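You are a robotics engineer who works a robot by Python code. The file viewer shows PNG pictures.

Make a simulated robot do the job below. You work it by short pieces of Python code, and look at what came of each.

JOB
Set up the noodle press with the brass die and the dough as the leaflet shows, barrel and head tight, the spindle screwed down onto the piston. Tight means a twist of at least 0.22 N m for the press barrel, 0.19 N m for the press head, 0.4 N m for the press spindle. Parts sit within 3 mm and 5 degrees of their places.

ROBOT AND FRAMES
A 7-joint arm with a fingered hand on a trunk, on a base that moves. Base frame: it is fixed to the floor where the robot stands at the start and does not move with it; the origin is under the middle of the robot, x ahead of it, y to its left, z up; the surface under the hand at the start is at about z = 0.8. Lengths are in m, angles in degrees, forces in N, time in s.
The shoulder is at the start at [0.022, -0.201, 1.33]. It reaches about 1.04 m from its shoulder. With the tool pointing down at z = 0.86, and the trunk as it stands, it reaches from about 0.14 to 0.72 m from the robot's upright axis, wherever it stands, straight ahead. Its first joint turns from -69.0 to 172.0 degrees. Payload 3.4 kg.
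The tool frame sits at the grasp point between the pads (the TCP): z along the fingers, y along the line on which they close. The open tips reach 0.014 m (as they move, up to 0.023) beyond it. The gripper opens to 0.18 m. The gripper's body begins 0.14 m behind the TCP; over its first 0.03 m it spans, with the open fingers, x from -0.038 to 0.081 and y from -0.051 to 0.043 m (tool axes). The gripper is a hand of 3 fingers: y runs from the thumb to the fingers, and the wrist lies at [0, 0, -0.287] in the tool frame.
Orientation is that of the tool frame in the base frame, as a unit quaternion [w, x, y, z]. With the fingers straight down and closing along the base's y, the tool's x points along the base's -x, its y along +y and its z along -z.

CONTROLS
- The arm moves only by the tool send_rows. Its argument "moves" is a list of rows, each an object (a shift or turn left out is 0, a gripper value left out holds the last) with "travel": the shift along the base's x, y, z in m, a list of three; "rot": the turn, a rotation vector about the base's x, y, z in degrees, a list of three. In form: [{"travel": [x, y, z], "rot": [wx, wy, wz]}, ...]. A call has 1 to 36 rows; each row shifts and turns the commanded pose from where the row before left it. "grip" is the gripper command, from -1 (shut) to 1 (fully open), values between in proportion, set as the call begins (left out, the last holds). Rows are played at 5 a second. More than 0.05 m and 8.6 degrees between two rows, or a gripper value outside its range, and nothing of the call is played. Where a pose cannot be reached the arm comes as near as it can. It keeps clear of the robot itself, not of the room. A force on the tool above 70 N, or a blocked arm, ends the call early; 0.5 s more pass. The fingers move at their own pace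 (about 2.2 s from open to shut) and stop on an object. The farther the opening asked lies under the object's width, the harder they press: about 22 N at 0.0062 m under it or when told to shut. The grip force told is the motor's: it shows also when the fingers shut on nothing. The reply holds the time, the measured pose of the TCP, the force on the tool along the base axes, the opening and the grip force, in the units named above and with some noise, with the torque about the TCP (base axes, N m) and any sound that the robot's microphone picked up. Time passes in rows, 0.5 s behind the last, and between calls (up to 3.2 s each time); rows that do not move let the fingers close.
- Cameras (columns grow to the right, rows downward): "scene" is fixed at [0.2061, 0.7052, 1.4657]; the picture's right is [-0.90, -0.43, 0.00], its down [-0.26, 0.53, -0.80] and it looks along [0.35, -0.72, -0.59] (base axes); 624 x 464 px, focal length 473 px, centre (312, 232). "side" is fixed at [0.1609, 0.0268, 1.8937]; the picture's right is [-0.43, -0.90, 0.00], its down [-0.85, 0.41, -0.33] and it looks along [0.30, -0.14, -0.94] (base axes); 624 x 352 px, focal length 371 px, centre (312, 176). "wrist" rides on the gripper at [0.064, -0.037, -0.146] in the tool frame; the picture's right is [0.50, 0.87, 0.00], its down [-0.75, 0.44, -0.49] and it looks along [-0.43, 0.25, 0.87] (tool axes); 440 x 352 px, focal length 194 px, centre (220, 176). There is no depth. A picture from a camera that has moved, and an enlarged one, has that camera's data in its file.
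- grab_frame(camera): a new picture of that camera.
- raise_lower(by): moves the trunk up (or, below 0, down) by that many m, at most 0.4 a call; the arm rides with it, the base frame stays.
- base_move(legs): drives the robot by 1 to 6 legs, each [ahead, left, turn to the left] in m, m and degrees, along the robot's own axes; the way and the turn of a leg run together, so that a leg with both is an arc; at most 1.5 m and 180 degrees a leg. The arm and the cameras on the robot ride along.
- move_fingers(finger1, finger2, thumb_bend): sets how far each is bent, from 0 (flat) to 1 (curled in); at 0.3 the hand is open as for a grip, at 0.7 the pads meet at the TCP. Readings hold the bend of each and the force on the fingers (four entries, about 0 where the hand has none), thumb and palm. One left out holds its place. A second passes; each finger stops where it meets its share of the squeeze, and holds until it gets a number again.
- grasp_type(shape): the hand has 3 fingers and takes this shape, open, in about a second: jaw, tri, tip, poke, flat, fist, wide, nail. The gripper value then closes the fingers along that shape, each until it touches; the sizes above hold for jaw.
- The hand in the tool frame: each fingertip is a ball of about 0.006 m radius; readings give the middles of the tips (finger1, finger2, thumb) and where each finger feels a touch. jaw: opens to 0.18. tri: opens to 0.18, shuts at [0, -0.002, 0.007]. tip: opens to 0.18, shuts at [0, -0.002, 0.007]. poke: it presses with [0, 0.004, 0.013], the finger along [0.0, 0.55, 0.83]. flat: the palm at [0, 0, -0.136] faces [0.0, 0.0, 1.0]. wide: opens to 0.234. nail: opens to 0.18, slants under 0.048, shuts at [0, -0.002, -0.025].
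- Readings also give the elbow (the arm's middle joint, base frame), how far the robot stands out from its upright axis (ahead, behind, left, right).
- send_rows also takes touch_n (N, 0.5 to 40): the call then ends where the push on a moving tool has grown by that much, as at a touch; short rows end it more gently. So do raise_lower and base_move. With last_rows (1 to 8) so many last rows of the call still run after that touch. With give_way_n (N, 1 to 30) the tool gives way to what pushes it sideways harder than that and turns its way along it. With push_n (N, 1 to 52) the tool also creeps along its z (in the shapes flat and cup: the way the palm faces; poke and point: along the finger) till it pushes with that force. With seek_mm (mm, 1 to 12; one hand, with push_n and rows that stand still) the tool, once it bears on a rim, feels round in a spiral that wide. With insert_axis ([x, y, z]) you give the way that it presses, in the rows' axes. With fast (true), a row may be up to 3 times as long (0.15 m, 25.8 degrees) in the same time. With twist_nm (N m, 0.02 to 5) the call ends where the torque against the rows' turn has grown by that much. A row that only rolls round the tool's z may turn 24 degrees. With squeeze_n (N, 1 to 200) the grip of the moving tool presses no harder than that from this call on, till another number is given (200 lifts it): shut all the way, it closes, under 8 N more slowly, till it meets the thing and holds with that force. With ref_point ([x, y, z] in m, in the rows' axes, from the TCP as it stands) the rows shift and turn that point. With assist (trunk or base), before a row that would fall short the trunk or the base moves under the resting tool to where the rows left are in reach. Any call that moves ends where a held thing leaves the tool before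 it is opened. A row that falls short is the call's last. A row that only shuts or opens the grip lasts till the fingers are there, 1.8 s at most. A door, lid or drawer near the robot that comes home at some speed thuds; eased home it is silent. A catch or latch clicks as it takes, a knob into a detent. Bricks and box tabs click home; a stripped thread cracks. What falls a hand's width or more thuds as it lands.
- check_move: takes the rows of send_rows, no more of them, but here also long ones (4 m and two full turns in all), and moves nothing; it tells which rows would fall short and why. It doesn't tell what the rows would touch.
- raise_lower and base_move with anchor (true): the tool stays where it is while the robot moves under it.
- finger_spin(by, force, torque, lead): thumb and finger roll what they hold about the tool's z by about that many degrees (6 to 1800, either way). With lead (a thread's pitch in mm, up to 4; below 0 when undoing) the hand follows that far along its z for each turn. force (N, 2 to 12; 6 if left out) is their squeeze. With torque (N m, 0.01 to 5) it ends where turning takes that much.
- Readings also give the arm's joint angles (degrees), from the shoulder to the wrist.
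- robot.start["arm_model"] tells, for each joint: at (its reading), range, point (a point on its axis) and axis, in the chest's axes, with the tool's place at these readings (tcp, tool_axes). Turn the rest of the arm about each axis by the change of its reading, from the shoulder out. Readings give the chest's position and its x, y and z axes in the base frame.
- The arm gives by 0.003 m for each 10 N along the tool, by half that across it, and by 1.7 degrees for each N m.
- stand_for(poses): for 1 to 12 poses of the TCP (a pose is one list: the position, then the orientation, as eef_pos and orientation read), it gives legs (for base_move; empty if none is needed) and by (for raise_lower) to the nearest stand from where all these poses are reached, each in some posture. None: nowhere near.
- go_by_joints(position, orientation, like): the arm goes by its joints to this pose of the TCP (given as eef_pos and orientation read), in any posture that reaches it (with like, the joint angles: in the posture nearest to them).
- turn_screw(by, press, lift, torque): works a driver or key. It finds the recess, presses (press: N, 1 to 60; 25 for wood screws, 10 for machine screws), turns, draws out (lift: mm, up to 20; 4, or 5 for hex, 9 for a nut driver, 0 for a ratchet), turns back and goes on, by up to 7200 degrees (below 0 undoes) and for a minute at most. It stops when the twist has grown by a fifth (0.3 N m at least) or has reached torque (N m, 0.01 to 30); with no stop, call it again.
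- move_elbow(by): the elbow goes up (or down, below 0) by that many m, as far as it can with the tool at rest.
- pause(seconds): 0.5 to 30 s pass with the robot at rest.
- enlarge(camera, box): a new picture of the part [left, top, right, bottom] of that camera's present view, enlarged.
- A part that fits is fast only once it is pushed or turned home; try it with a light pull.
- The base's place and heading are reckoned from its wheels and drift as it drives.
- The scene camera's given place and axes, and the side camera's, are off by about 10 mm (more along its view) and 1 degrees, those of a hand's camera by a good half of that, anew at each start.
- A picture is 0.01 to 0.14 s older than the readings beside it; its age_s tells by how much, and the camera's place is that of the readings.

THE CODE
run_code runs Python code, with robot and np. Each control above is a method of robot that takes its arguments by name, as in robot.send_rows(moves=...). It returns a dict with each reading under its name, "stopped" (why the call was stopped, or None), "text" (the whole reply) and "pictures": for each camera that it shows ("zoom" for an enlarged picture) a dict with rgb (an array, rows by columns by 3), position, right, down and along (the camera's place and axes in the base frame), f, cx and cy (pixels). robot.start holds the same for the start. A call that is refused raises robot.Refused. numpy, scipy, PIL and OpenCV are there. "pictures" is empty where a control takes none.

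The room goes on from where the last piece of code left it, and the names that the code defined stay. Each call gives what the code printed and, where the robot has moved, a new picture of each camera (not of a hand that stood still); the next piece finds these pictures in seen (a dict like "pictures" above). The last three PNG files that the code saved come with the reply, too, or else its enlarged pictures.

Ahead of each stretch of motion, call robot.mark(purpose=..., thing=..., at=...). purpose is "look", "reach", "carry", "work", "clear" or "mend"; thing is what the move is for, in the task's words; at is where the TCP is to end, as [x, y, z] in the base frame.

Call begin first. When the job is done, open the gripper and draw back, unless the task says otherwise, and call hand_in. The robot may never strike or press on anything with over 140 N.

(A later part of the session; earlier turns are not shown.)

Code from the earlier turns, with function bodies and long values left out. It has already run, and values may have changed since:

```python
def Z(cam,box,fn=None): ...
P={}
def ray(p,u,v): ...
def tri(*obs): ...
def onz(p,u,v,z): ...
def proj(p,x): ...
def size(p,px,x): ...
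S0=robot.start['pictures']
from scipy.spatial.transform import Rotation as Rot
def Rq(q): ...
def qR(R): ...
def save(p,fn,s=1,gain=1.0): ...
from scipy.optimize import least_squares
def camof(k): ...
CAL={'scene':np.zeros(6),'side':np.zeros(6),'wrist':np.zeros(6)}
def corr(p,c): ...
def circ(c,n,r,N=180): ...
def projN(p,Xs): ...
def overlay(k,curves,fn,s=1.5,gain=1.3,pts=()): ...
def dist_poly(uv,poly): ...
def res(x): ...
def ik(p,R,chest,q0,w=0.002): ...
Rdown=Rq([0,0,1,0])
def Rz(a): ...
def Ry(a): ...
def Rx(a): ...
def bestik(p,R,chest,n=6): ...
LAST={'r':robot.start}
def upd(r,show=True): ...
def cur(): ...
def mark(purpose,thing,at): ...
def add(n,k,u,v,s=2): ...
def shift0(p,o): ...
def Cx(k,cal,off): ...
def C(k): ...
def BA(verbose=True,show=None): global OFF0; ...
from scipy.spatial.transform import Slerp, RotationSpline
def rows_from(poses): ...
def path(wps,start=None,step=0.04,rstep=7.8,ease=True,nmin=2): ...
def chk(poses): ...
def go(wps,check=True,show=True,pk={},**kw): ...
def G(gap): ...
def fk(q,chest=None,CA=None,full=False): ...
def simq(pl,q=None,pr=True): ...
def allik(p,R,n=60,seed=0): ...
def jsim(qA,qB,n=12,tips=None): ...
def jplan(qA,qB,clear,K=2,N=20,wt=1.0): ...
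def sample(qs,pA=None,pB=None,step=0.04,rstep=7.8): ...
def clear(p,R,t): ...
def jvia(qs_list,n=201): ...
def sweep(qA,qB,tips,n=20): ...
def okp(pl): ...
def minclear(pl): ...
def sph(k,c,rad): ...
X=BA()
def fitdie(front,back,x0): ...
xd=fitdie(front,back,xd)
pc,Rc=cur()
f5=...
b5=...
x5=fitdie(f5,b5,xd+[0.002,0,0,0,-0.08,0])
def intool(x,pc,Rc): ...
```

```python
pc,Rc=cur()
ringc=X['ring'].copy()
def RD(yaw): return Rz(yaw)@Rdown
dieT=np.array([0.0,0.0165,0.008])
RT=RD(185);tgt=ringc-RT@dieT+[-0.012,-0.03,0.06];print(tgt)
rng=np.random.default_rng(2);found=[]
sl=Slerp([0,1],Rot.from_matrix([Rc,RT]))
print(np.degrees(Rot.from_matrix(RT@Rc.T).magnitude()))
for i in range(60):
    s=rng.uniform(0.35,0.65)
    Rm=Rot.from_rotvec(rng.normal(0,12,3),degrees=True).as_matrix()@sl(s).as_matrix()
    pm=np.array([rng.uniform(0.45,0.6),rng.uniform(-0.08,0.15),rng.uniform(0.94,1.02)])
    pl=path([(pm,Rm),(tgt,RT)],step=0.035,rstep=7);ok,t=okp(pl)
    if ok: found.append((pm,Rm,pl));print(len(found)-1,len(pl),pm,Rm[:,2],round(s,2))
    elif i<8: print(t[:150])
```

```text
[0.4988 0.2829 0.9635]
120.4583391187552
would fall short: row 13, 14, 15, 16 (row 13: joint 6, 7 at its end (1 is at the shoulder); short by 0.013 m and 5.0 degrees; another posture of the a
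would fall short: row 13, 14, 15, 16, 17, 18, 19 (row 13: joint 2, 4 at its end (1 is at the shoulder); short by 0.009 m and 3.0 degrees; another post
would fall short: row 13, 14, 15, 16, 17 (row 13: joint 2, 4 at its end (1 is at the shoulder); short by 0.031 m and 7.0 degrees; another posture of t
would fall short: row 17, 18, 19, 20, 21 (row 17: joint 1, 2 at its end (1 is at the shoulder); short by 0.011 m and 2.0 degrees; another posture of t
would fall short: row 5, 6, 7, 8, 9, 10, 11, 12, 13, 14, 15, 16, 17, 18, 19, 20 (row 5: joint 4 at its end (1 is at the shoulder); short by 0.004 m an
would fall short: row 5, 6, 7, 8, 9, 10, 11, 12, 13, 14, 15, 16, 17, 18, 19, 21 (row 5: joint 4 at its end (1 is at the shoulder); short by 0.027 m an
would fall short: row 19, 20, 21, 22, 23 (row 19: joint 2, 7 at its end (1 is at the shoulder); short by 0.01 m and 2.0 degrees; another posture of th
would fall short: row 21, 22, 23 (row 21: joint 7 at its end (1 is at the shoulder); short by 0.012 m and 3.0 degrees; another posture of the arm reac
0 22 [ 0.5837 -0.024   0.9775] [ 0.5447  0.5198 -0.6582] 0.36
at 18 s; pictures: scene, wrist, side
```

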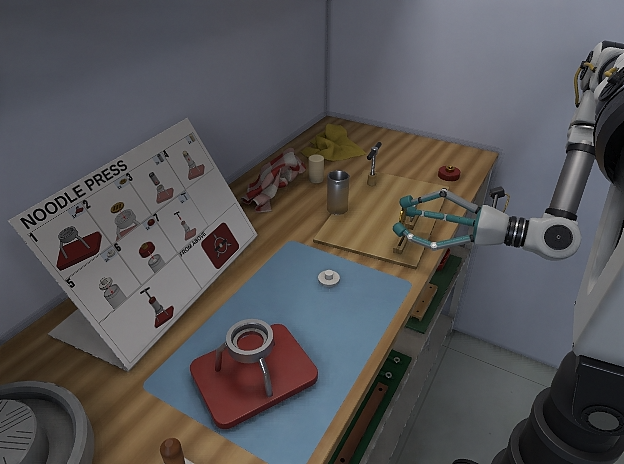

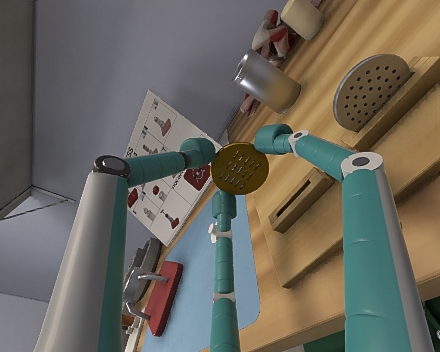

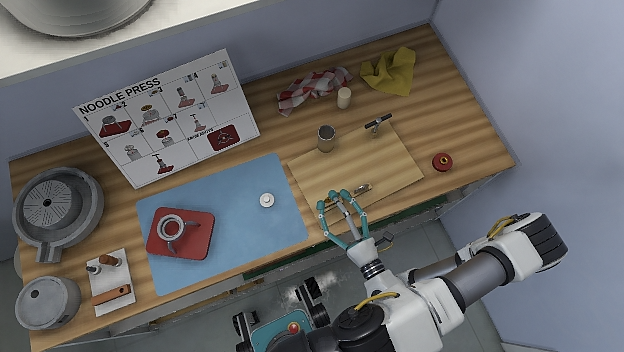

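```python
qn=np.array(LAST['r']['joint angles'])
qB,e,a=ik(tgt,RT,None,np.array([92,10,-88,80,-85,95,-25.]),w=0.003);print(qB,e,a)
def clear(p,R,t):
    zmin=0.90+0.05*np.clip((p[0]-0.40)/0.06,0,1)+0.03*np.clip((p[0]-0.52)/0.05,0,1)
    return np.array([zmin-p[2],p[0]-0.60])
res_={}
for wt in (0.5,1,2):
    qs=jplan(qn,qB,clear,wt=wt);pl,qq=sample(qs,cur(),step=0.035,rstep=7);res_[wt]=pl
    print(wt,len(pl),okp(pl))
    if wt==1:
        for (p,R),q in zip(pl,qq): print(p,R[:,2].round(2),np.round(q))
simq(found[0][2])
```

```text
[ 93.4886  12.7977 -87.823   89.2725 -89.1468  92.3381 -18.5033] 0.0027923269726253417 0.0006815295043332932
0.5 24 (True, 'every row is in reach')
1 22 (True, 'every row is in reach')
[ 0.3945 -0.14    0.9017] [ 1.    0.03 -0.05] [  29.   85. -111.  125.  -85.  -84.  -41.]
[ 0.4027 -0.128   0.9074] [ 1.    0.08 -0.05] [  31.   86. -111.  126.  -86.  -80.  -40.]
[ 0.4164 -0.1043  0.9184] [ 0.98  0.17 -0.04] [  34.   87. -109.  127.  -88.  -73.  -39.]
[ 0.4298 -0.0751  0.9302] [ 0.96  0.29 -0.05] [  38.   89. -108.  128.  -91.  -64.  -38.]
[ 0.4406 -0.0459  0.939 ] [ 0.92  0.39 -0.07] [  42.   90. -106.  128.  -93.  -55.  -37.]
[ 0.45   -0.017   0.9447] [ 0.87  0.49 -0.11] [  46.   91. -104.  129.  -95.  -45.  -35.]
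[0.4587 0.0113 0.9476] [ 0.81  0.57 -0.15] [  50.   90. -102.  130.  -96.  -34.  -34.]
[0.467  0.0389 0.9488] [ 0.74  0.64 -0.22] [  55.   89. -100.  130.  -97.  -24.  -33.]
[0.4746 0.0654 0.949 ] [ 0.67  0.69 -0.28] [ 59.  86. -97. 130. -96. -13. -32.]
[0.4811 0.0903 0.949 ] [ 0.59  0.73 -0.36] [ 63.  83. -95. 129. -96.  -3. -31.]
[0.4865 0.1136 0.949 ] [ 0.51  0.74 -0.44] [ 67.  79. -93. 128. -95.   8. -29.]
[0.4909 0.1349 0.9491] [ 0.43  0.74 -0.52] [ 71.  74. -91. 126. -94.  18. -28.]
[0.4944 0.1544 0.9493] [ 0.35  0.72 -0.6 ] [ 74.  69. -90. 124. -92.  28. -27.]
[0.4975 0.1724 0.9496] [ 0.28  0.68 -0.67] [ 78.  63. -88. 121. -91.  37. -26.]
[0.5002 0.1891 0.9497] [ 0.21  0.63 -0.75] [ 81.  56. -87. 118. -90.  46. -25.]
[0.5027 0.205  0.9499] [ 0.15  0.56 -0.81] [ 83.  50. -87. 115. -90.  54. -24.]
[0.5047 0.2204 0.9501] [ 0.1   0.47 -0.87] [ 86.  43. -86. 110. -89.  63. -23.]
[0.506  0.2355 0.9507] [ 0.06  0.38 -0.92] [ 88.  36. -86. 106. -89.  70. -22.]
[0.5061 0.2503 0.9523] [ 0.03  0.27 -0.96] [ 90.  29. -87. 101. -89.  77. -21.]
[0.5044 0.2648 0.9555] [ 0.01  0.15 -0.99] [ 91.  22. -87.  96. -89.  83. -20.]
[0.5012 0.2767 0.9602] [ 0.    0.05 -1.  ] [ 93.  16. -88.  92. -89.  89. -19.]
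[0.4988 0.2829 0.9635] [-0. -0. -1.] [ 93.  13. -88.  89. -89.  92. -19.]
2 23 (True, 'every row is in reach')
[ 0.3945 -0.14    0.9017] [  29.   85. -111.  125.  -85.  -84.  -39.] 0.0 0.0 wd 0.34 elb [ 0.0839 -0.3975  1.1692]
[ 0.4091 -0.1393  0.9071] [  31.   88. -110.  125.  -84.  -78.  -39.] 0.0 0.0 wd 0.335 elb [ 0.0784 -0.3999  1.1852]
[ 0.4363 -0.1363  0.9173] [  34.   92. -106.  127.  -84.  -66.  -40.] 0.0 0.0 wd 0.329 elb [ 0.0676 -0.4021  1.2113]
[ 0.4662 -0.1301  0.9289] [  38.   96. -100.  127.  -83.  -53.  -40.] 0.0 0.0 wd 0.326 elb [ 0.0571 -0.4023  1.2328]
[ 0.4934 -0.1213  0.9397] [ 41.  98. -95. 127. -82. -40. -41.] 0.0 0.0 wd 0.327 elb [ 0.0509 -0.4018  1.2446]
[ 0.5176 -0.1102  0.9495] [ 44.  99. -89. 126. -80. -27. -42.] 0.0 0.0 wd 0.332 elb [ 0.0504 -0.4016  1.248 ]
[ 0.5385 -0.0972  0.9581] [ 47.  98. -84. 125. -78. -15. -44.] 0.0 0.0 wd 0.341 elb [ 0.0561 -0.402   1.2446]
[ 0.5558 -0.0826  0.9654] [ 46.  95. -77. 123. -70.  -5. -54.] 0.0 0.0 wd 0.352 elb [ 0.0686 -0.4023  1.2378]
[ 0.5692 -0.0668  0.9711] [ 51.  92. -71. 120. -85.  10. -38.] 0.0 0.0 wd 0.365 elb [ 0.0863 -0.402   1.2257]
[ 0.5784 -0.05    0.9751] [ 54.  88. -68. 118. -84.  21. -41.] 0.0 0.0 wd 0.378 elb [ 0.1081 -0.3999  1.2113]
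[ 0.5831 -0.0327  0.9772] [ 57.  84. -66. 116. -84.  32. -43.] 0.0 0.0 wd 0.39 elb [ 0.1334 -0.3955  1.1977]
[ 0.5835 -0.0129  0.9775] [ 62.  78. -65. 114. -87.  42. -41.] 0.0 0.0 wd 0.397 elb [ 0.1644 -0.3876  1.1864]
[0.5819 0.0133 0.9774] [ 67.  72. -66. 114. -92.  54. -36.] 0.0 0.0 wd 0.401 elb [ 0.2052 -0.3732  1.1776]
[0.5782 0.0448 0.977 ] [ 72.  64. -67. 113. -95.  64. -32.] 0.0 0.0 wd 0.407 elb [ 0.2517 -0.3509  1.1734]
[0.5723 0.0789 0.9763] [ 77.  57. -69. 111. -97.  72. -29.] 0.0 0.0 wd 0.417 elb [ 0.2975 -0.3213  1.1744]
[0.5646 0.1126 0.9753] [ 80.  49. -71. 109. -98.  79. -26.] 0.0 0.0 wd 0.429 elb [ 0.3376 -0.2872  1.1785]
[0.5554 0.1459 0.9738] [ 83.  42. -74. 106. -98.  84. -24.] 0.0 0.0 wd 0.444 elb [ 0.3715 -0.2496  1.1842]
[0.5446 0.1788 0.972 ] [ 85.  35. -76. 103. -97.  88. -22.] 0.0 0.0 wd 0.46 elb [ 0.3992 -0.2094  1.1901]
[0.5323 0.211  0.9699] [ 86.  28. -77.  99. -97.  92. -20.] 0.0 0.0 wd 0.478 elb [ 0.4208 -0.1673  1.1956]
[0.5186 0.2427 0.9674] [ 87.  21. -79.  95. -96.  95. -19.] 0.0 0.0 wd 0.498 elb [ 0.4366 -0.1242  1.2   ]
[0.5059 0.2691 0.9649] [ 88.  15. -80.  91. -95.  97. -19.] 0.0 0.0 wd 0.515 elb [ 0.4457 -0.0871  1.2029]
[0.4988 0.2829 0.9635] [ 88.  12. -81.  89. -94.  98. -19.] 0.0 0.0 wd 0.525 elb [ 0.4489 -0.0674  1.204 ]
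at 18 s; pictures: scene, wrist, side
```

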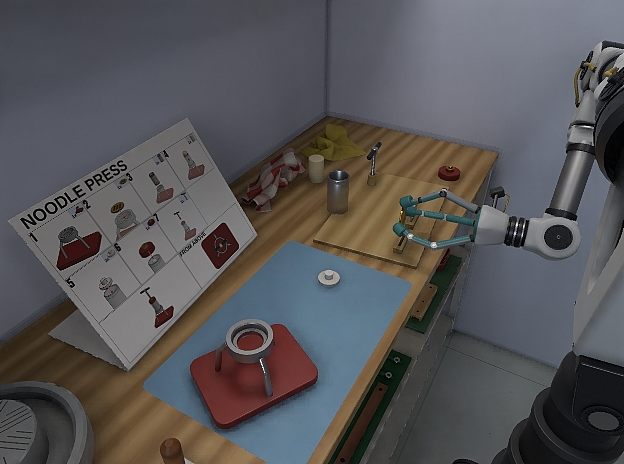

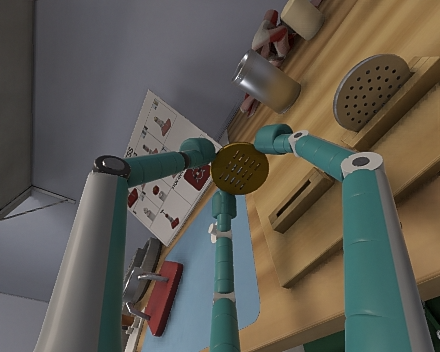

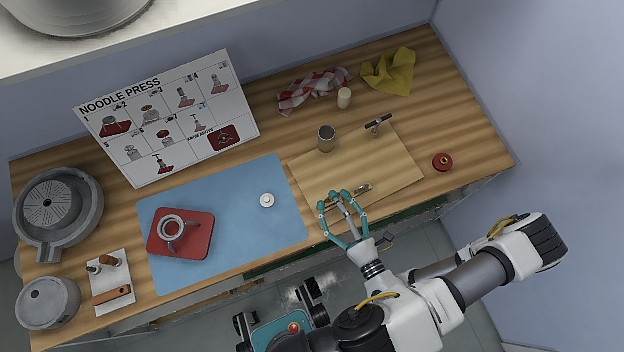

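```python
r=upd(robot.send_rows(moves=rows_from(res_[1])))
pc,Rc=cur();print(pc-tgt,Rot.from_matrix(Rc@RT.T).as_rotvec(degrees=True))
def wbox(x,w):
    u,v=proj(corr(robot.grab_frame(camera='wrist')['pictures']['wrist'],CAL['wrist']),x);h=w*0.8
    l=int(np.clip(u-w/2,0,440-w));t=int(np.clip(v-h/2,0,352-h));return [l,t,l+int(w),t+int(h)]
def cbox(cam,x,w):
    u,v=proj(corr(S0[cam],CAL[cam]),x);H=S0[cam]['rgb'].shape[0];h=w*H/624
    l=int(np.clip(u-w/2,0,624-w));t=int(np.clip(v-h/2,0,H-h));return [l,t,l+int(w),t+int(round(h))]
P['w8_ring']=Z('wrist',wbox(ringc+[0,0,0.02],130));save(P['w8_ring'],'a.png',2,1.2)
P['s8_ring']=Z('scene',cbox('scene',ringc+[0,0,0.035],120));save(P['s8_ring'],'b.png',1.5,1.3)
```

```text
stopped: None
time_s: 23.2 | eef_pos: [0.4973, 0.2804, 0.962] | orientation: [0.001, 0.999, 0.042, 0.003] | ft_force: [1.2, -0.5, 0.2] | wrist_torque: [0.01, 0.03, 0.0] | finger_gap: 0.0293 | gripper_force: 5.3 | shape: fingers | bend: [0.57, 0.58, 0.66] | finger forces: [4.8, 4.6, 0.0, 0.0, 0.1, 0.1] | fingertips: [[0.0297, 0.0186, 0.0084], [-0.0291, 0.0179, 0.0078], [-0.0005, -0.0139, 0.0066]] | touch: [[0.0268, 0.0179, 0.0077], [-0.0257, 0.0175, 0.0084], -] | joint angles: [96.9, 12.6, -92.0, 90.3, -86.3, 89.0, -17.2] | joints allow a turn about the tool's z of: [190.0, -150.0] | robot x, y, heading: [0.0321, 0.1817, 0.2] | chest position: [0.0512, 0.1804, 1.2281]
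[-0.0015 -0.0025 -0.0015] [-0.0995 -0.3485 -0.1852]
at 23 s; pictures: scene, wrist, side, a.png, b.png
```

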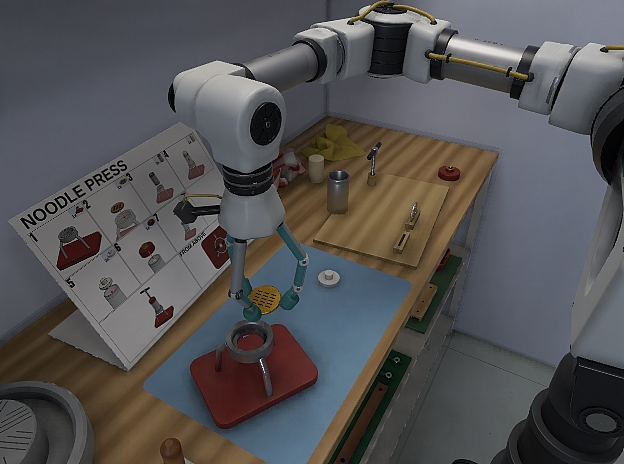

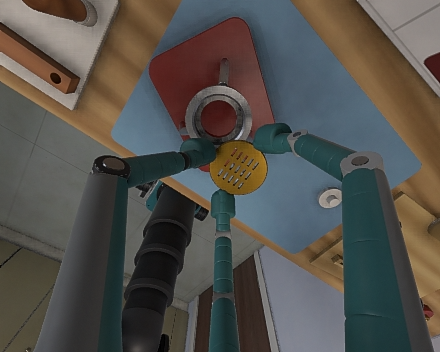

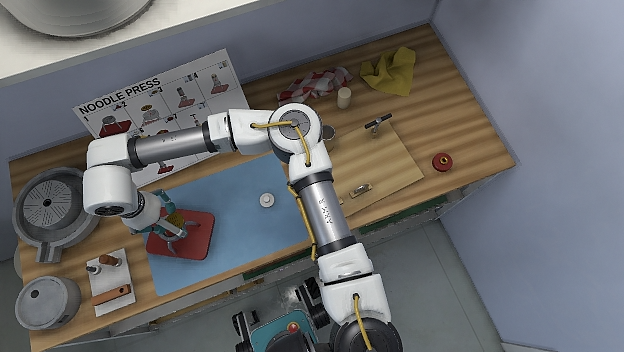

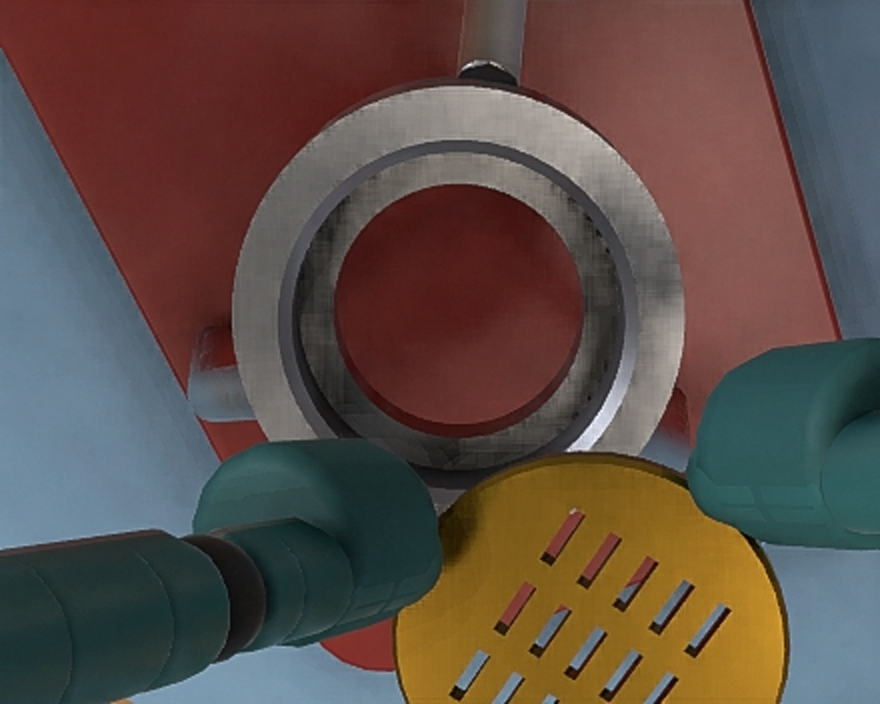

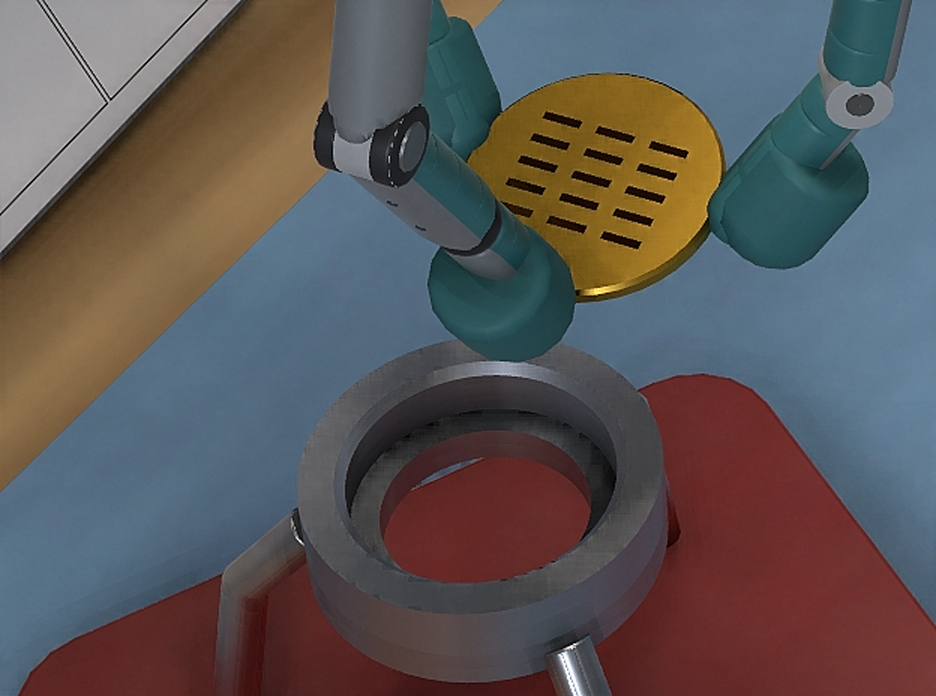

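```python
P['w8_die']=Z('wrist',[200,132,280,202]); save(P['w8_die'],'a.png',2,1.3)
P['d8_ring']=Z('side',cbox('side',ringc+[0,0,0.02],80));save(P['d8_ring'],'b.png',1.5,1.3)
P['w8_pist']=Z('wrist',wbox(X['pist'],45));save(P['w8_pist'],'c.png',2,1.0)
from scipy.ndimage import map_coordinates, gaussian_filter
def fitcirc(obs,c0,n0=(0,0,1),r0=0.03,fix_r=False,fix_n=False,fix_z=False,pr=True):
    """obs: {key: pts (N,2)} or {key:[(pts,dz,radius or None),...]}"""
    n0=np.array(n0,float);n0/=np.linalg.norm(n0);a=np.cross(n0,[0.3,0.5,0.81]);a/=np.linalg.norm(a);b=np.cross(n0,a)
    def un(x):
        n=n0 if fix_n else n0+a*x[3]+b*x[4];n=n/np.linalg.norm(n);c=x[:3].copy()
        if fix_z: c[2]=c0[2]
        return c,n,(r0 if fix_r else x[5])
    def res(x):
        c,n,rr=un(x);r=[]
        for k,L in obs.items():
            p=C(k);dd=(c-p['position'])@p['along']
            for pts,dz,rad in (L if isinstance(L,list) else [(L,0,None)]):
                poly=projN(p,circ(c+n*dz,n,rad or rr));r+=[dist_poly(uv,poly)/p['f']*dd*1000*(1 if k[0]=='w' else 0.5) for uv in pts]
        return np.r_[r,(x-x0)*1e-3]
    x0=np.r_[c0,0,0,r0];o=least_squares(res,x0,x_scale=[.001,.001,.001,.03,.03,.001]);c,n,rr=un(o.x)
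    if pr: print('c',c,'n',n,'r',round(rr,4),'rms',round(float(np.sqrt(np.mean(o.fun[:-6]**2))),2))
    return c,n,rr
w_out=np.array([(460,85),(380,98),(310,142),(258,210),(233,300),(240,380),(268,438),(530,93),(600,135),(660,208),(684,300),(676,385),(645,450)])/2
s_out=np.array([(298,480),(312,420),(360,372),(430,343),(590,358),(640,400),(662,470),(645,535),(590,587),(480,614),(380,595),(320,545)])/1.5
fitcirc({'w8_ring':w_out},ringc,r0=0.0377,fix_n=True,fix_z=True)
fitcirc({'s8_ring':s_out},ringc,r0=0.0377,fix_n=True,fix_z=True)
fitcirc({'w8_ring':w_out,'s8_ring':s_out},ringc,r0=0.0377,fix_n=True)
```

```text
c [0.5119 0.2939 0.8955] n [0. 0. 1.] r 0.0367 rms 0.21
c [0.5136 0.2949 0.8955] n [0. 0. 1.] r 0.0364 rms 0.47
c [0.5124 0.2944 0.8965] n [0. 0. 1.] r 0.0364 rms 0.52
at 23 s; pictures: a.png, b.png, c.png
```

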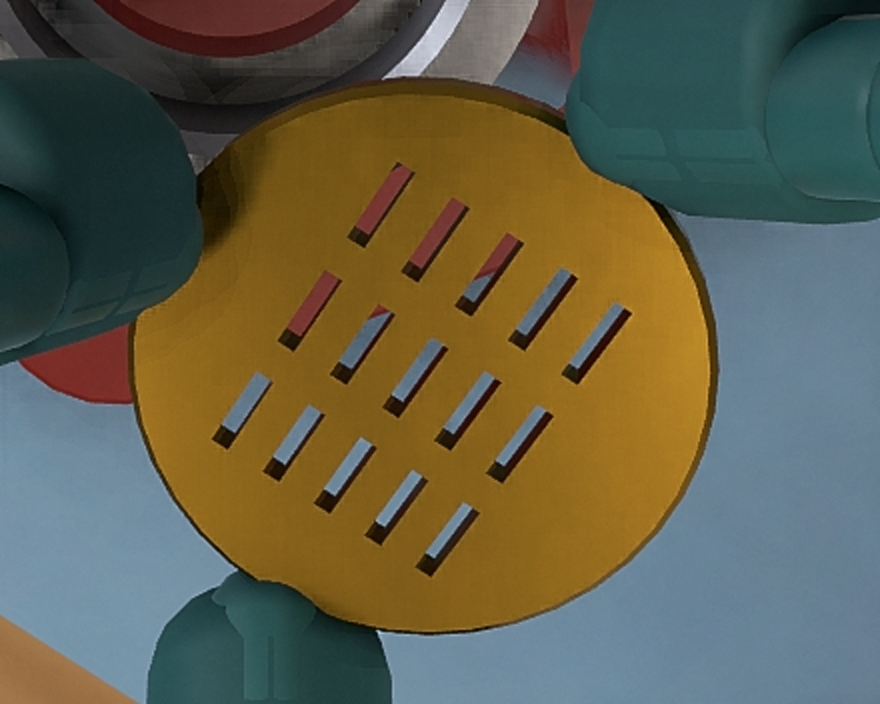

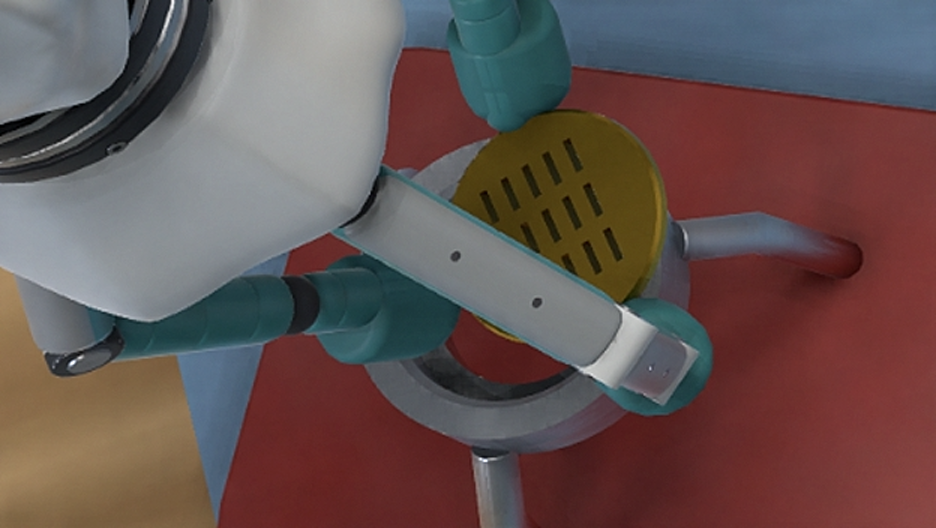

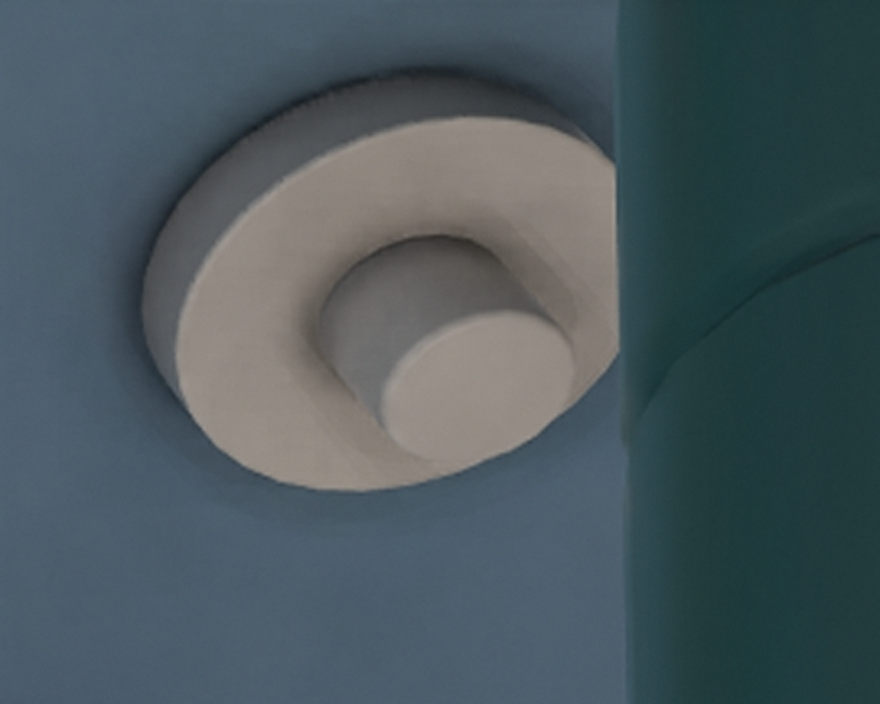

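```python
add('pist','w8_pist',478,386)
u,v=proj(C('w8_ring'),[0.5119,0.2939,0.8955]);add('ring','w8_ring',u,v,1)
X=BA(show=['ring','pist','barrel'])
ringc,_,ringR=fitcirc({'w8_ring':w_out},X['ring'],r0=0.0367,fix_n=True,fix_z=True)
w_ch=np.array([(460,139),(390,154),(325,195),(287,260),(279,330),(295,390),(530,152),(595,197),(630,260),(637,330),(620,400)])/2
w_in=np.array([(460,152),(395,166),(338,203),(303,265),(296,330),(525,164),(585,205),(617,265),(624,330)])/2
w_hole=np.array([(460,183),(400,198),(352,243),(334,310),(350,370),(400,421),(460,437),(520,421),(567,370),(584,310),(567,243),(520,198)])/2
fitcirc({'w8_ring':w_ch},ringc,r0=0.029,fix_n=True,fix_z=True)
fitcirc({'w8_ring':w_in},ringc-[0,0,0.002],r0=0.027,fix_n=True,fix_z=True)
s_hole=np.array([(380,515),(400,465),(445,437),(495,429),(550,442),(585,475),(592,505)])/1.5
fitcirc({'w8_ring':w_hole,'s8_ring':s_hole},ringc-[0,0,0.014],r0=0.022,fix_n=True)
dw=np.array([(420,79),(330,93),(260,125),(205,180),(130,335),(135,420),(175,505),(230,565),(340,621),(430,634),(530,613),(620,557),(690,470),(718,370),(700,270),(665,212),(560,112),(490,86)])/2
ds=np.array([(505,112),(550,83),(610,73),(670,90),(710,128),(724,175),(700,240),(660,275),(600,293)])/1.5
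dd_=np.array([(540,116),(580,110),(625,132),(655,180),(659,225),(645,270),(460,178),(490,142)])/1.5
dc,dn,_=fitcirc({'w8_die':dw,'s8_ring':ds,'d8_ring':dd_},pc+Rc@dieT,n0=(0,0.25,1),r0=0.026,fix_r=True)
print('tool',Rc.T@(dc-pc),Rc.T@dn,'tilt',np.degrees(np.arccos(dn[2])))
cw=[circ(dc,dn,0.026),circ(dc-dn*0.003,dn,0.026)]
overlay('w8_die',cw,'a.png',2);overlay('s8_ring',cw+[circ(ringc,[0,0,1],ringR)],'b.png');overlay('d8_ring',cw+[circ(ringc,[0,0,1],ringR)],'c.png')
```

```text
cost 23.0425697634869 n 77 off [-0.      0.0001 -0.0015]
scene [0.0008 0.0006 0.0117] [ 0.1887 -0.1886 -0.1145]
side [ 0.0009 -0.0021 -0.0014] [-0.1984 -0.4049 -0.0951]
wrist [-0.0038  0.0004  0.0004] [-0.0041  0.0439 -0.0829]
wrist sd [0.0003 0.0004 0.0007] [0.0834 0.0696 0.101 ]
pist [0.4973 0.0249 0.8217] [0.0004 0.0005 0.0005]
ring [0.5121 0.2943 0.896 ] [0.0006 0.0006 0.0008]
barrel [ 0.5832 -0.2158  0.9031] [0.0007 0.0006 0.0006]
c [0.5121 0.294  0.896 ] n [0. 0. 1.] r 0.0365 rms 0.21
c [0.5124 0.2943 0.896 ] n [0. 0. 1.] r 0.0289 rms 0.25
c [0.5126 0.2942 0.894 ] n [0. 0. 1.] r 0.0268 rms 0.2
c [0.5127 0.2944 0.8863] n [0. 0. 1.] r 0.0209 rms 0.14
c [0.4998 0.2653 0.9559] n [0.011  0.1759 0.9843] r 0.026 rms 0.27
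tool [0.0011 0.0153 0.0061] [ 0.0315 -0.1722 -0.9846] tilt 10.152229384661432
at 23 s; pictures: a.png, b.png, c.png
```

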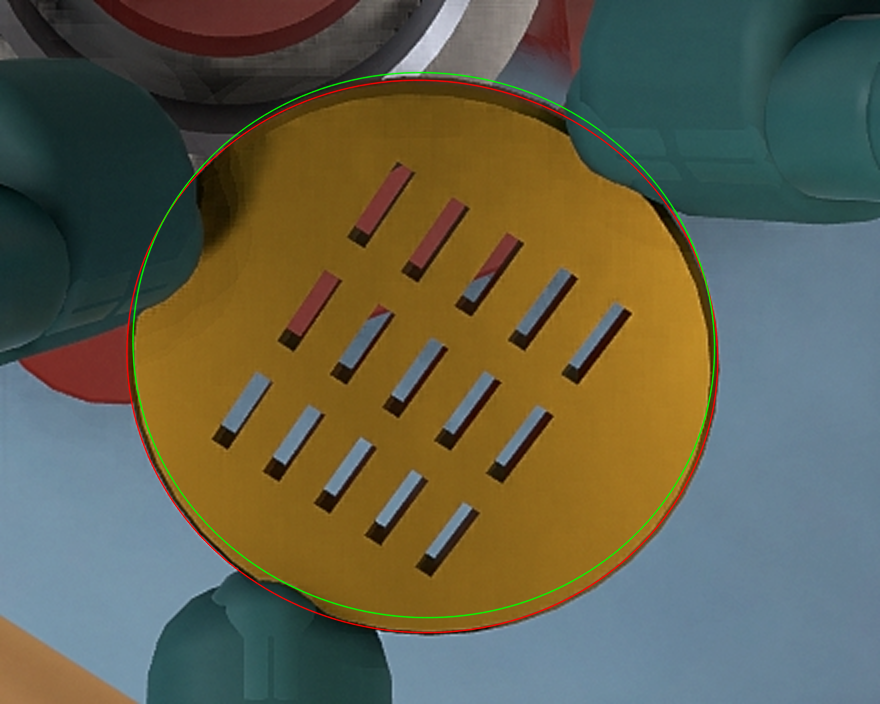

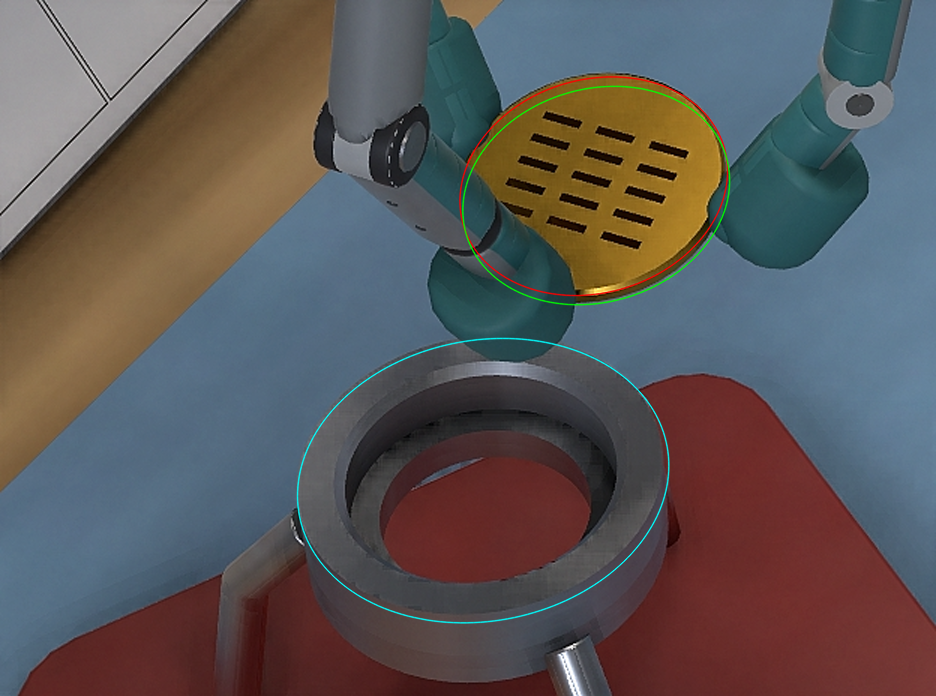

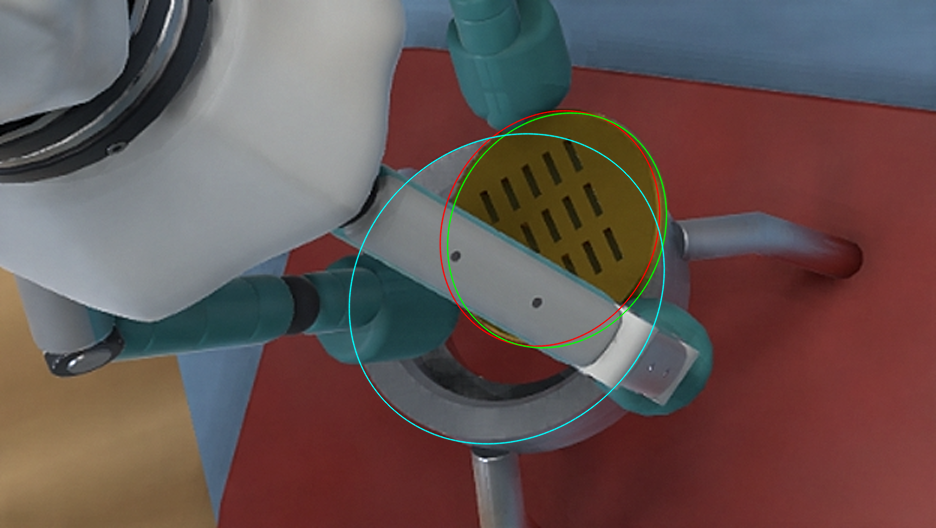

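```python
ringc=np.array([0.5123,0.2941,0.896])
dT=Rc.T@(dc-0.0015*dn-pc);nT=Rc.T@dn
def align(a,b):
    a=np.array(a,float)/np.linalg.norm(a);b=np.array(b,float)/np.linalg.norm(b);c=np.cross(a,b);s=np.linalg.norm(c)
    return Rot.from_rotvec(c/max(s,1e-12)*np.arctan2(s,a@b)).as_matrix()
RP=align(dn,[0,0,1])@Rc
t1=ringc+[0,0,0.013]-RP@dT
pl=path([(t1+[-0.002,-0.004,0.02],RP),(t1,RP)],step=0.012,rstep=2.5);print(okp(pl),t1)
r=upd(robot.send_rows(moves=rows_from(pl)))
pc,Rc=cur();print(pc-t1,Rot.from_matrix(Rc@RP.T).as_rotvec(degrees=True),'die',pc+Rc@dT)
P['w9_ring']=Z('wrist',wbox(ringc+[0,0,0.006],110));P['s9_ring']=Z('scene',cbox('scene',ringc+[0,0,0.005],80));P['d9_ring']=Z('side',cbox('side',ringc+[0,0,0.005],70))
cw=[circ(pc+Rc@dT+0.0015*(Rc@nT),Rc@nT,0.026),circ(ringc,[0,0,1],ringR),circ(ringc,[0,0,1],0.029)]
overlay('w9_ring',cw,'a.png',2,1.1);overlay('s9_ring',cw,'b.png');overlay('d9_ring',cw,'c.png')
```

```text
(True, 'every row is in reach') [0.5098 0.3079 0.9191]
stopped: None
time_s: 25.3 | eef_pos: [0.5097, 0.309, 0.9196] | orientation: [-0.088, 0.995, 0.045, 0.011] | ft_force: [-0.8, 1.5, -0.6] | wrist_torque: [0.04, 0.05, 0.01] | finger_gap: 0.0302 | gripper_force: 5.5 | shape: fingers | bend: [0.57, 0.58, 0.66] | finger forces: [4.9, 4.7, 0.0, 0.0, 0.1, 0.0] | fingertips: [[0.0297, 0.0186, 0.0084], [-0.0291, 0.0179, 0.0078], [-0.0002, -0.0157, 0.0074]] | touch: [[0.0259, 0.0166, 0.0082], [-0.0253, 0.0169, 0.0075], -] | joint angles: [90.4, 15.7, -91.1, 91.3, -90.6, 78.4, -19.8] | joints allow a turn about the tool's z of: [190.0, -150.0] | robot x, y, heading: [0.0321, 0.1818, 0.2] | chest position: [0.0513, 0.1802, 1.2281]
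[-0.0001  0.0011  0.0005] [0.106  0.1076 0.4059] die [0.5123 0.2952 0.9094]
at 25 s; pictures: scene, wrist, side, a.png, b.png, c.png
```

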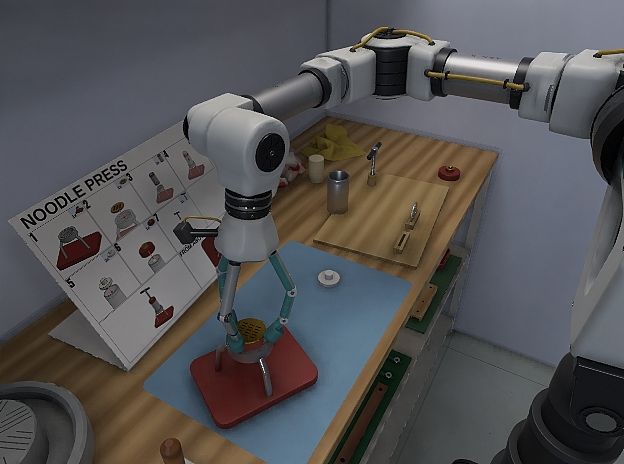

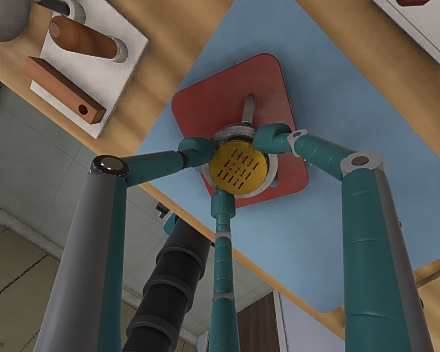

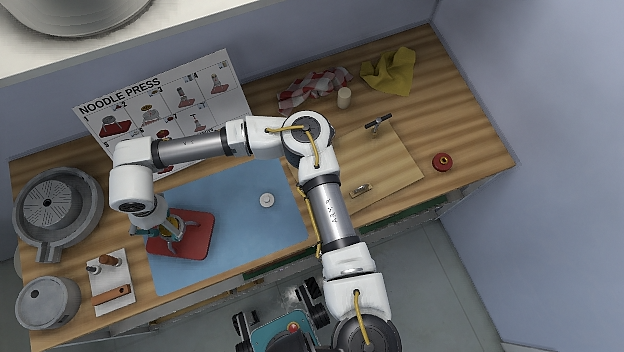

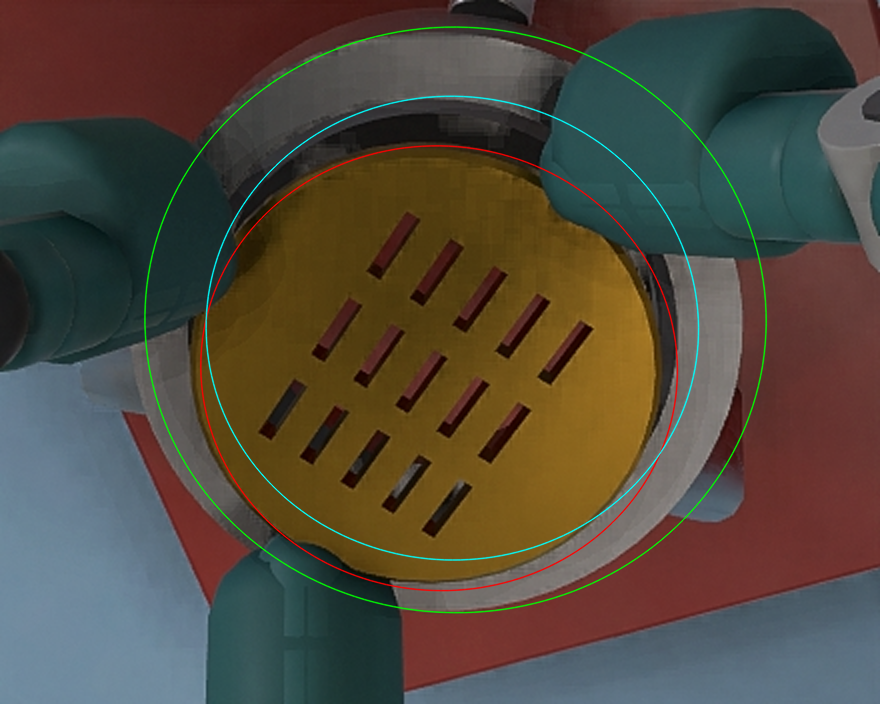

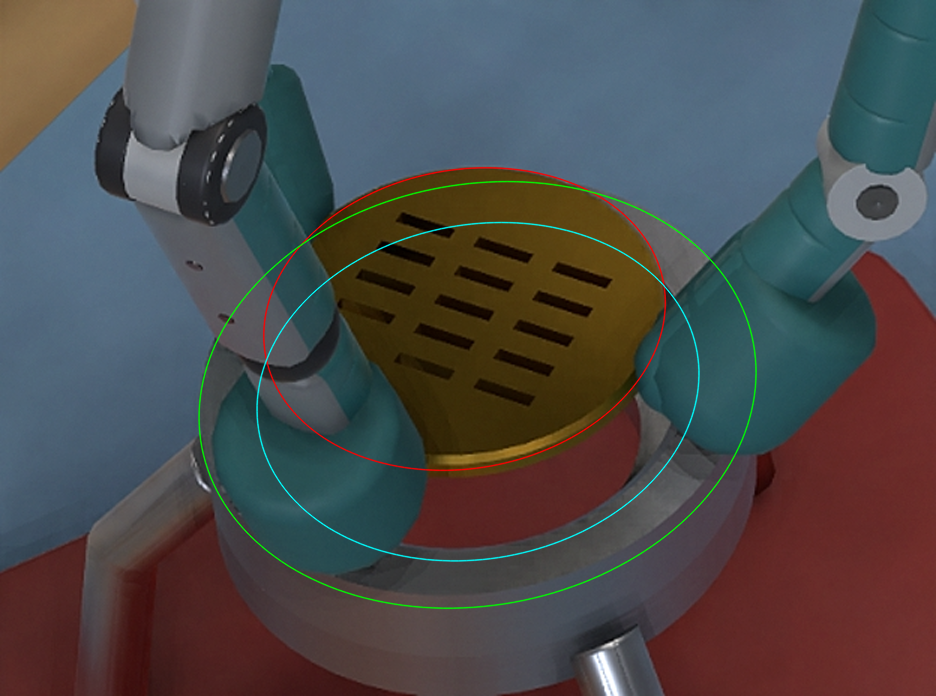

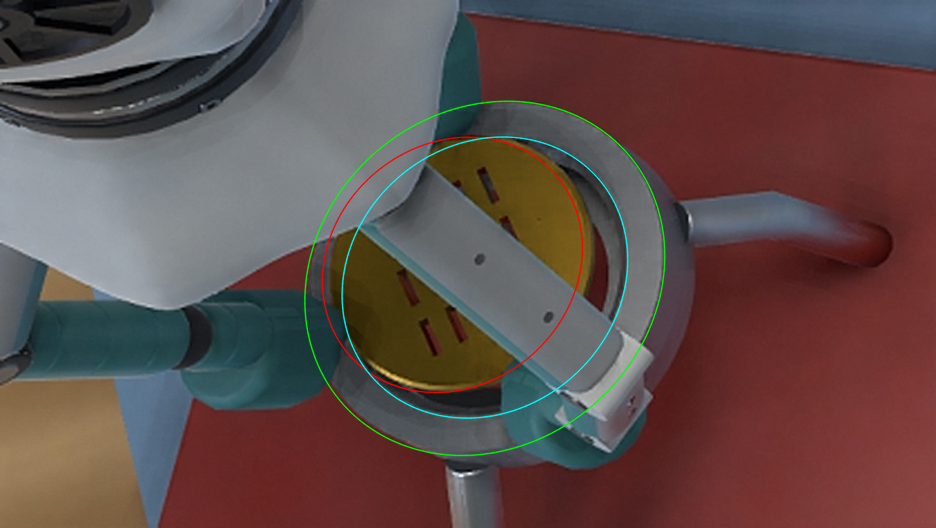

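```python
def toolpose(p):
    # tool pose from a wrist picture's nominal camera data
    Rcam=np.array([p['right'],p['down'],p['along']]).T
    R=Rcam@RCT.T;U,_,Vt=np.linalg.svd(R);R=U@Vt
    return np.array(p['position'])-R@PCT,R
w0=S0['wrist'];RCT=np.array([[0.4993,0.8664,0],[-0.7544,0.4343,-0.4922],[-0.4261,0.2465,0.8705]]).T;PCT=np.array([0.0643,-0.0372,-0.1454])
pw,Rw=toolpose(P['w9_ring']);print(pw-pc,Rot.from_matrix(Rw@Rc.T).as_rotvec(degrees=True))
pw,Rw=toolpose(seen['wrist']);print(pw-pc,Rot.from_matrix(Rw@Rc.T).as_rotvec(degrees=True))
save(P['w9_ring'],'a.png',2,1.8);save(P['s9_ring'],'b.png',1.5,1.8);save(P['d9_ring'],'c.png',1.5,1.6)
```

```text
[-0.0008 -0.0012 -0.0005] [-0.0213 -0.1282 -0.0206]
[-0.0008 -0.0012 -0.0005] [-0.0213 -0.1282 -0.0206]
at 25 s; pictures: a.png, b.png, c.png
```

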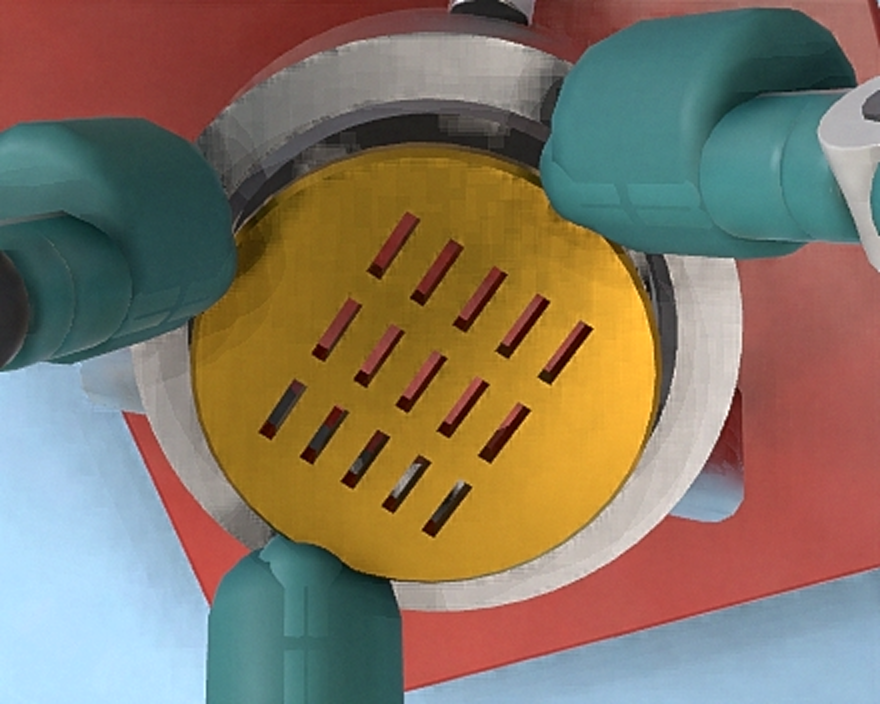

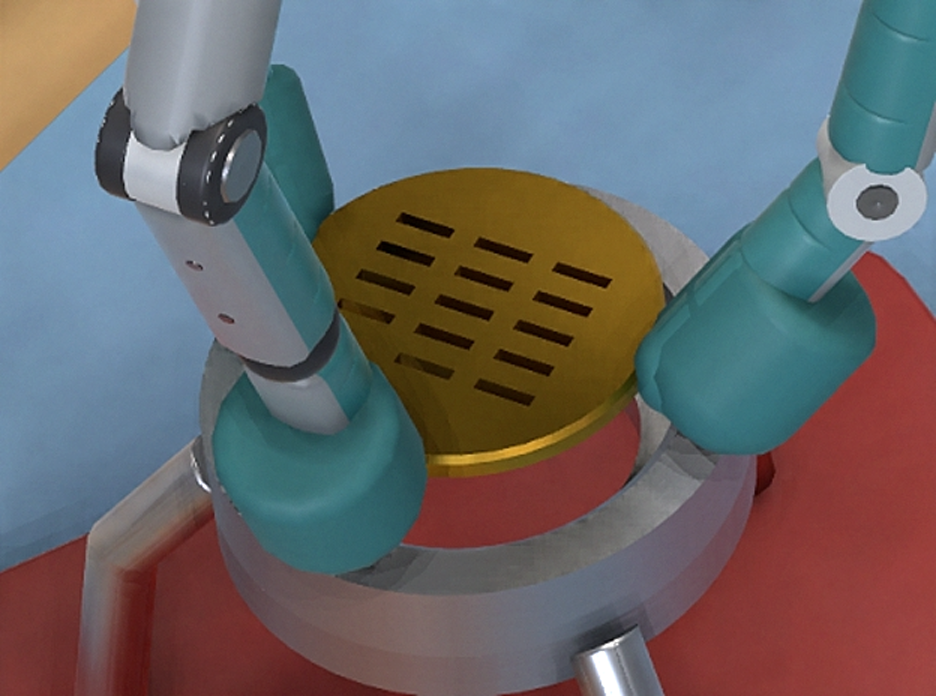

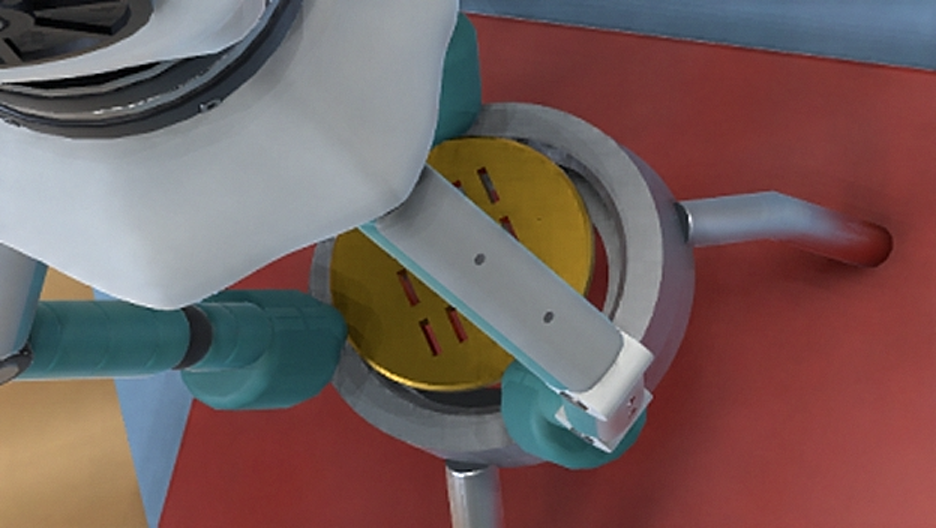

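```python
wo=np.array([(440,32),(360,42),(290,72),(235,118),(132,350),(150,430),(190,497),(250,553),(430,610),(520,597),(600,560),(675,490),(727,400),(743,310),(738,265),(520,44),(560,62)])/2
wd=np.array([(420,142),(340,155),(280,185),(240,225),(190,345),(200,430),(235,495),(265,528),(370,575),(430,581),(510,566),(585,523),(640,455),(661,375),(650,295),(628,255),(535,170),(480,148)])/2
rw,_,rr=fitcirc({'w9_ring':wo},ringc,r0=0.0365,fix_n=True,fix_r=True)
rw2,_,_=fitcirc({'w9_ring':wo},ringc,r0=0.0365,fix_n=True,fix_z=True)
dw1,dn1,_=fitcirc({'w9_ring':wd},ringc+[0,0,0.0135],r0=0.026,fix_r=True)
dw2,_,_=fitcirc({'w9_ring':wd},ringc+[0,0,0.0135],r0=0.026,fix_n=True,fix_z=True)
print('wrist offset',dw1-rw,dw2-rw2)
so=np.array([(198,400),(212,345),(600,192),(660,220),(705,255),(690,480),(640,540),(560,580),(470,595),(380,590)])/1.5
so=np.array([(198,400),(212,345),(600,192),(660,220),(705,255),(720,460),(665,523),(570,574),(470,595),(380,590)])/1.5
sd=np.array([(335,215),(400,180),(480,167),(560,180),(625,213),(660,265),(665,300),(630,385),(570,430),(500,455),(435,460)])/1.5
do=np.array([(500,102),(570,115),(625,155),(658,215),(664,280),(657,320),(530,443),(460,457),(400,443),(350,408),(310,280),(318,243)])/1.5
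d2=np.array([(470,137),(530,146),(575,185),(590,240),(582,285),(490,383),(430,388),(380,370),(347,335),(329,280),(335,238)])/1.5
r2,_,_=fitcirc({'s9_ring':so,'d9_ring':do},ringc,r0=0.0365,fix_n=True,fix_r=True)
dd2,dn2,_=fitcirc({'s9_ring':sd,'d9_ring':d2},ringc+[0,0,0.014],r0=0.0258,fix_r=True)
print('fixed offset',dd2-r2)
```

```text
c [0.5099 0.2954 0.8933] n [0. 0. 1.] r 0.0365 rms 0.51
c [0.5107 0.2958 0.896 ] n [0. 0. 1.] r 0.0359 rms 0.5
c [0.5115 0.2966 0.9098] n [ 0.0052 -0.0326  0.9995] r 0.026 rms 0.14
c [0.5114 0.2967 0.9095] n [0. 0. 1.] r 0.026 rms 0.19
wrist offset [0.0017 0.0013 0.0164] [0.0007 0.0009 0.0135]
c [0.5123 0.2938 0.8969] n [0. 0. 1.] r 0.0365 rms 0.32
c [0.5127 0.2938 0.9104] n [-0.004  -0.0337  0.9994] r 0.0258 rms 0.13
fixed offset [0.0004 0.     0.0134]
at 25 s; pictures: none, as the robot has not moved
```

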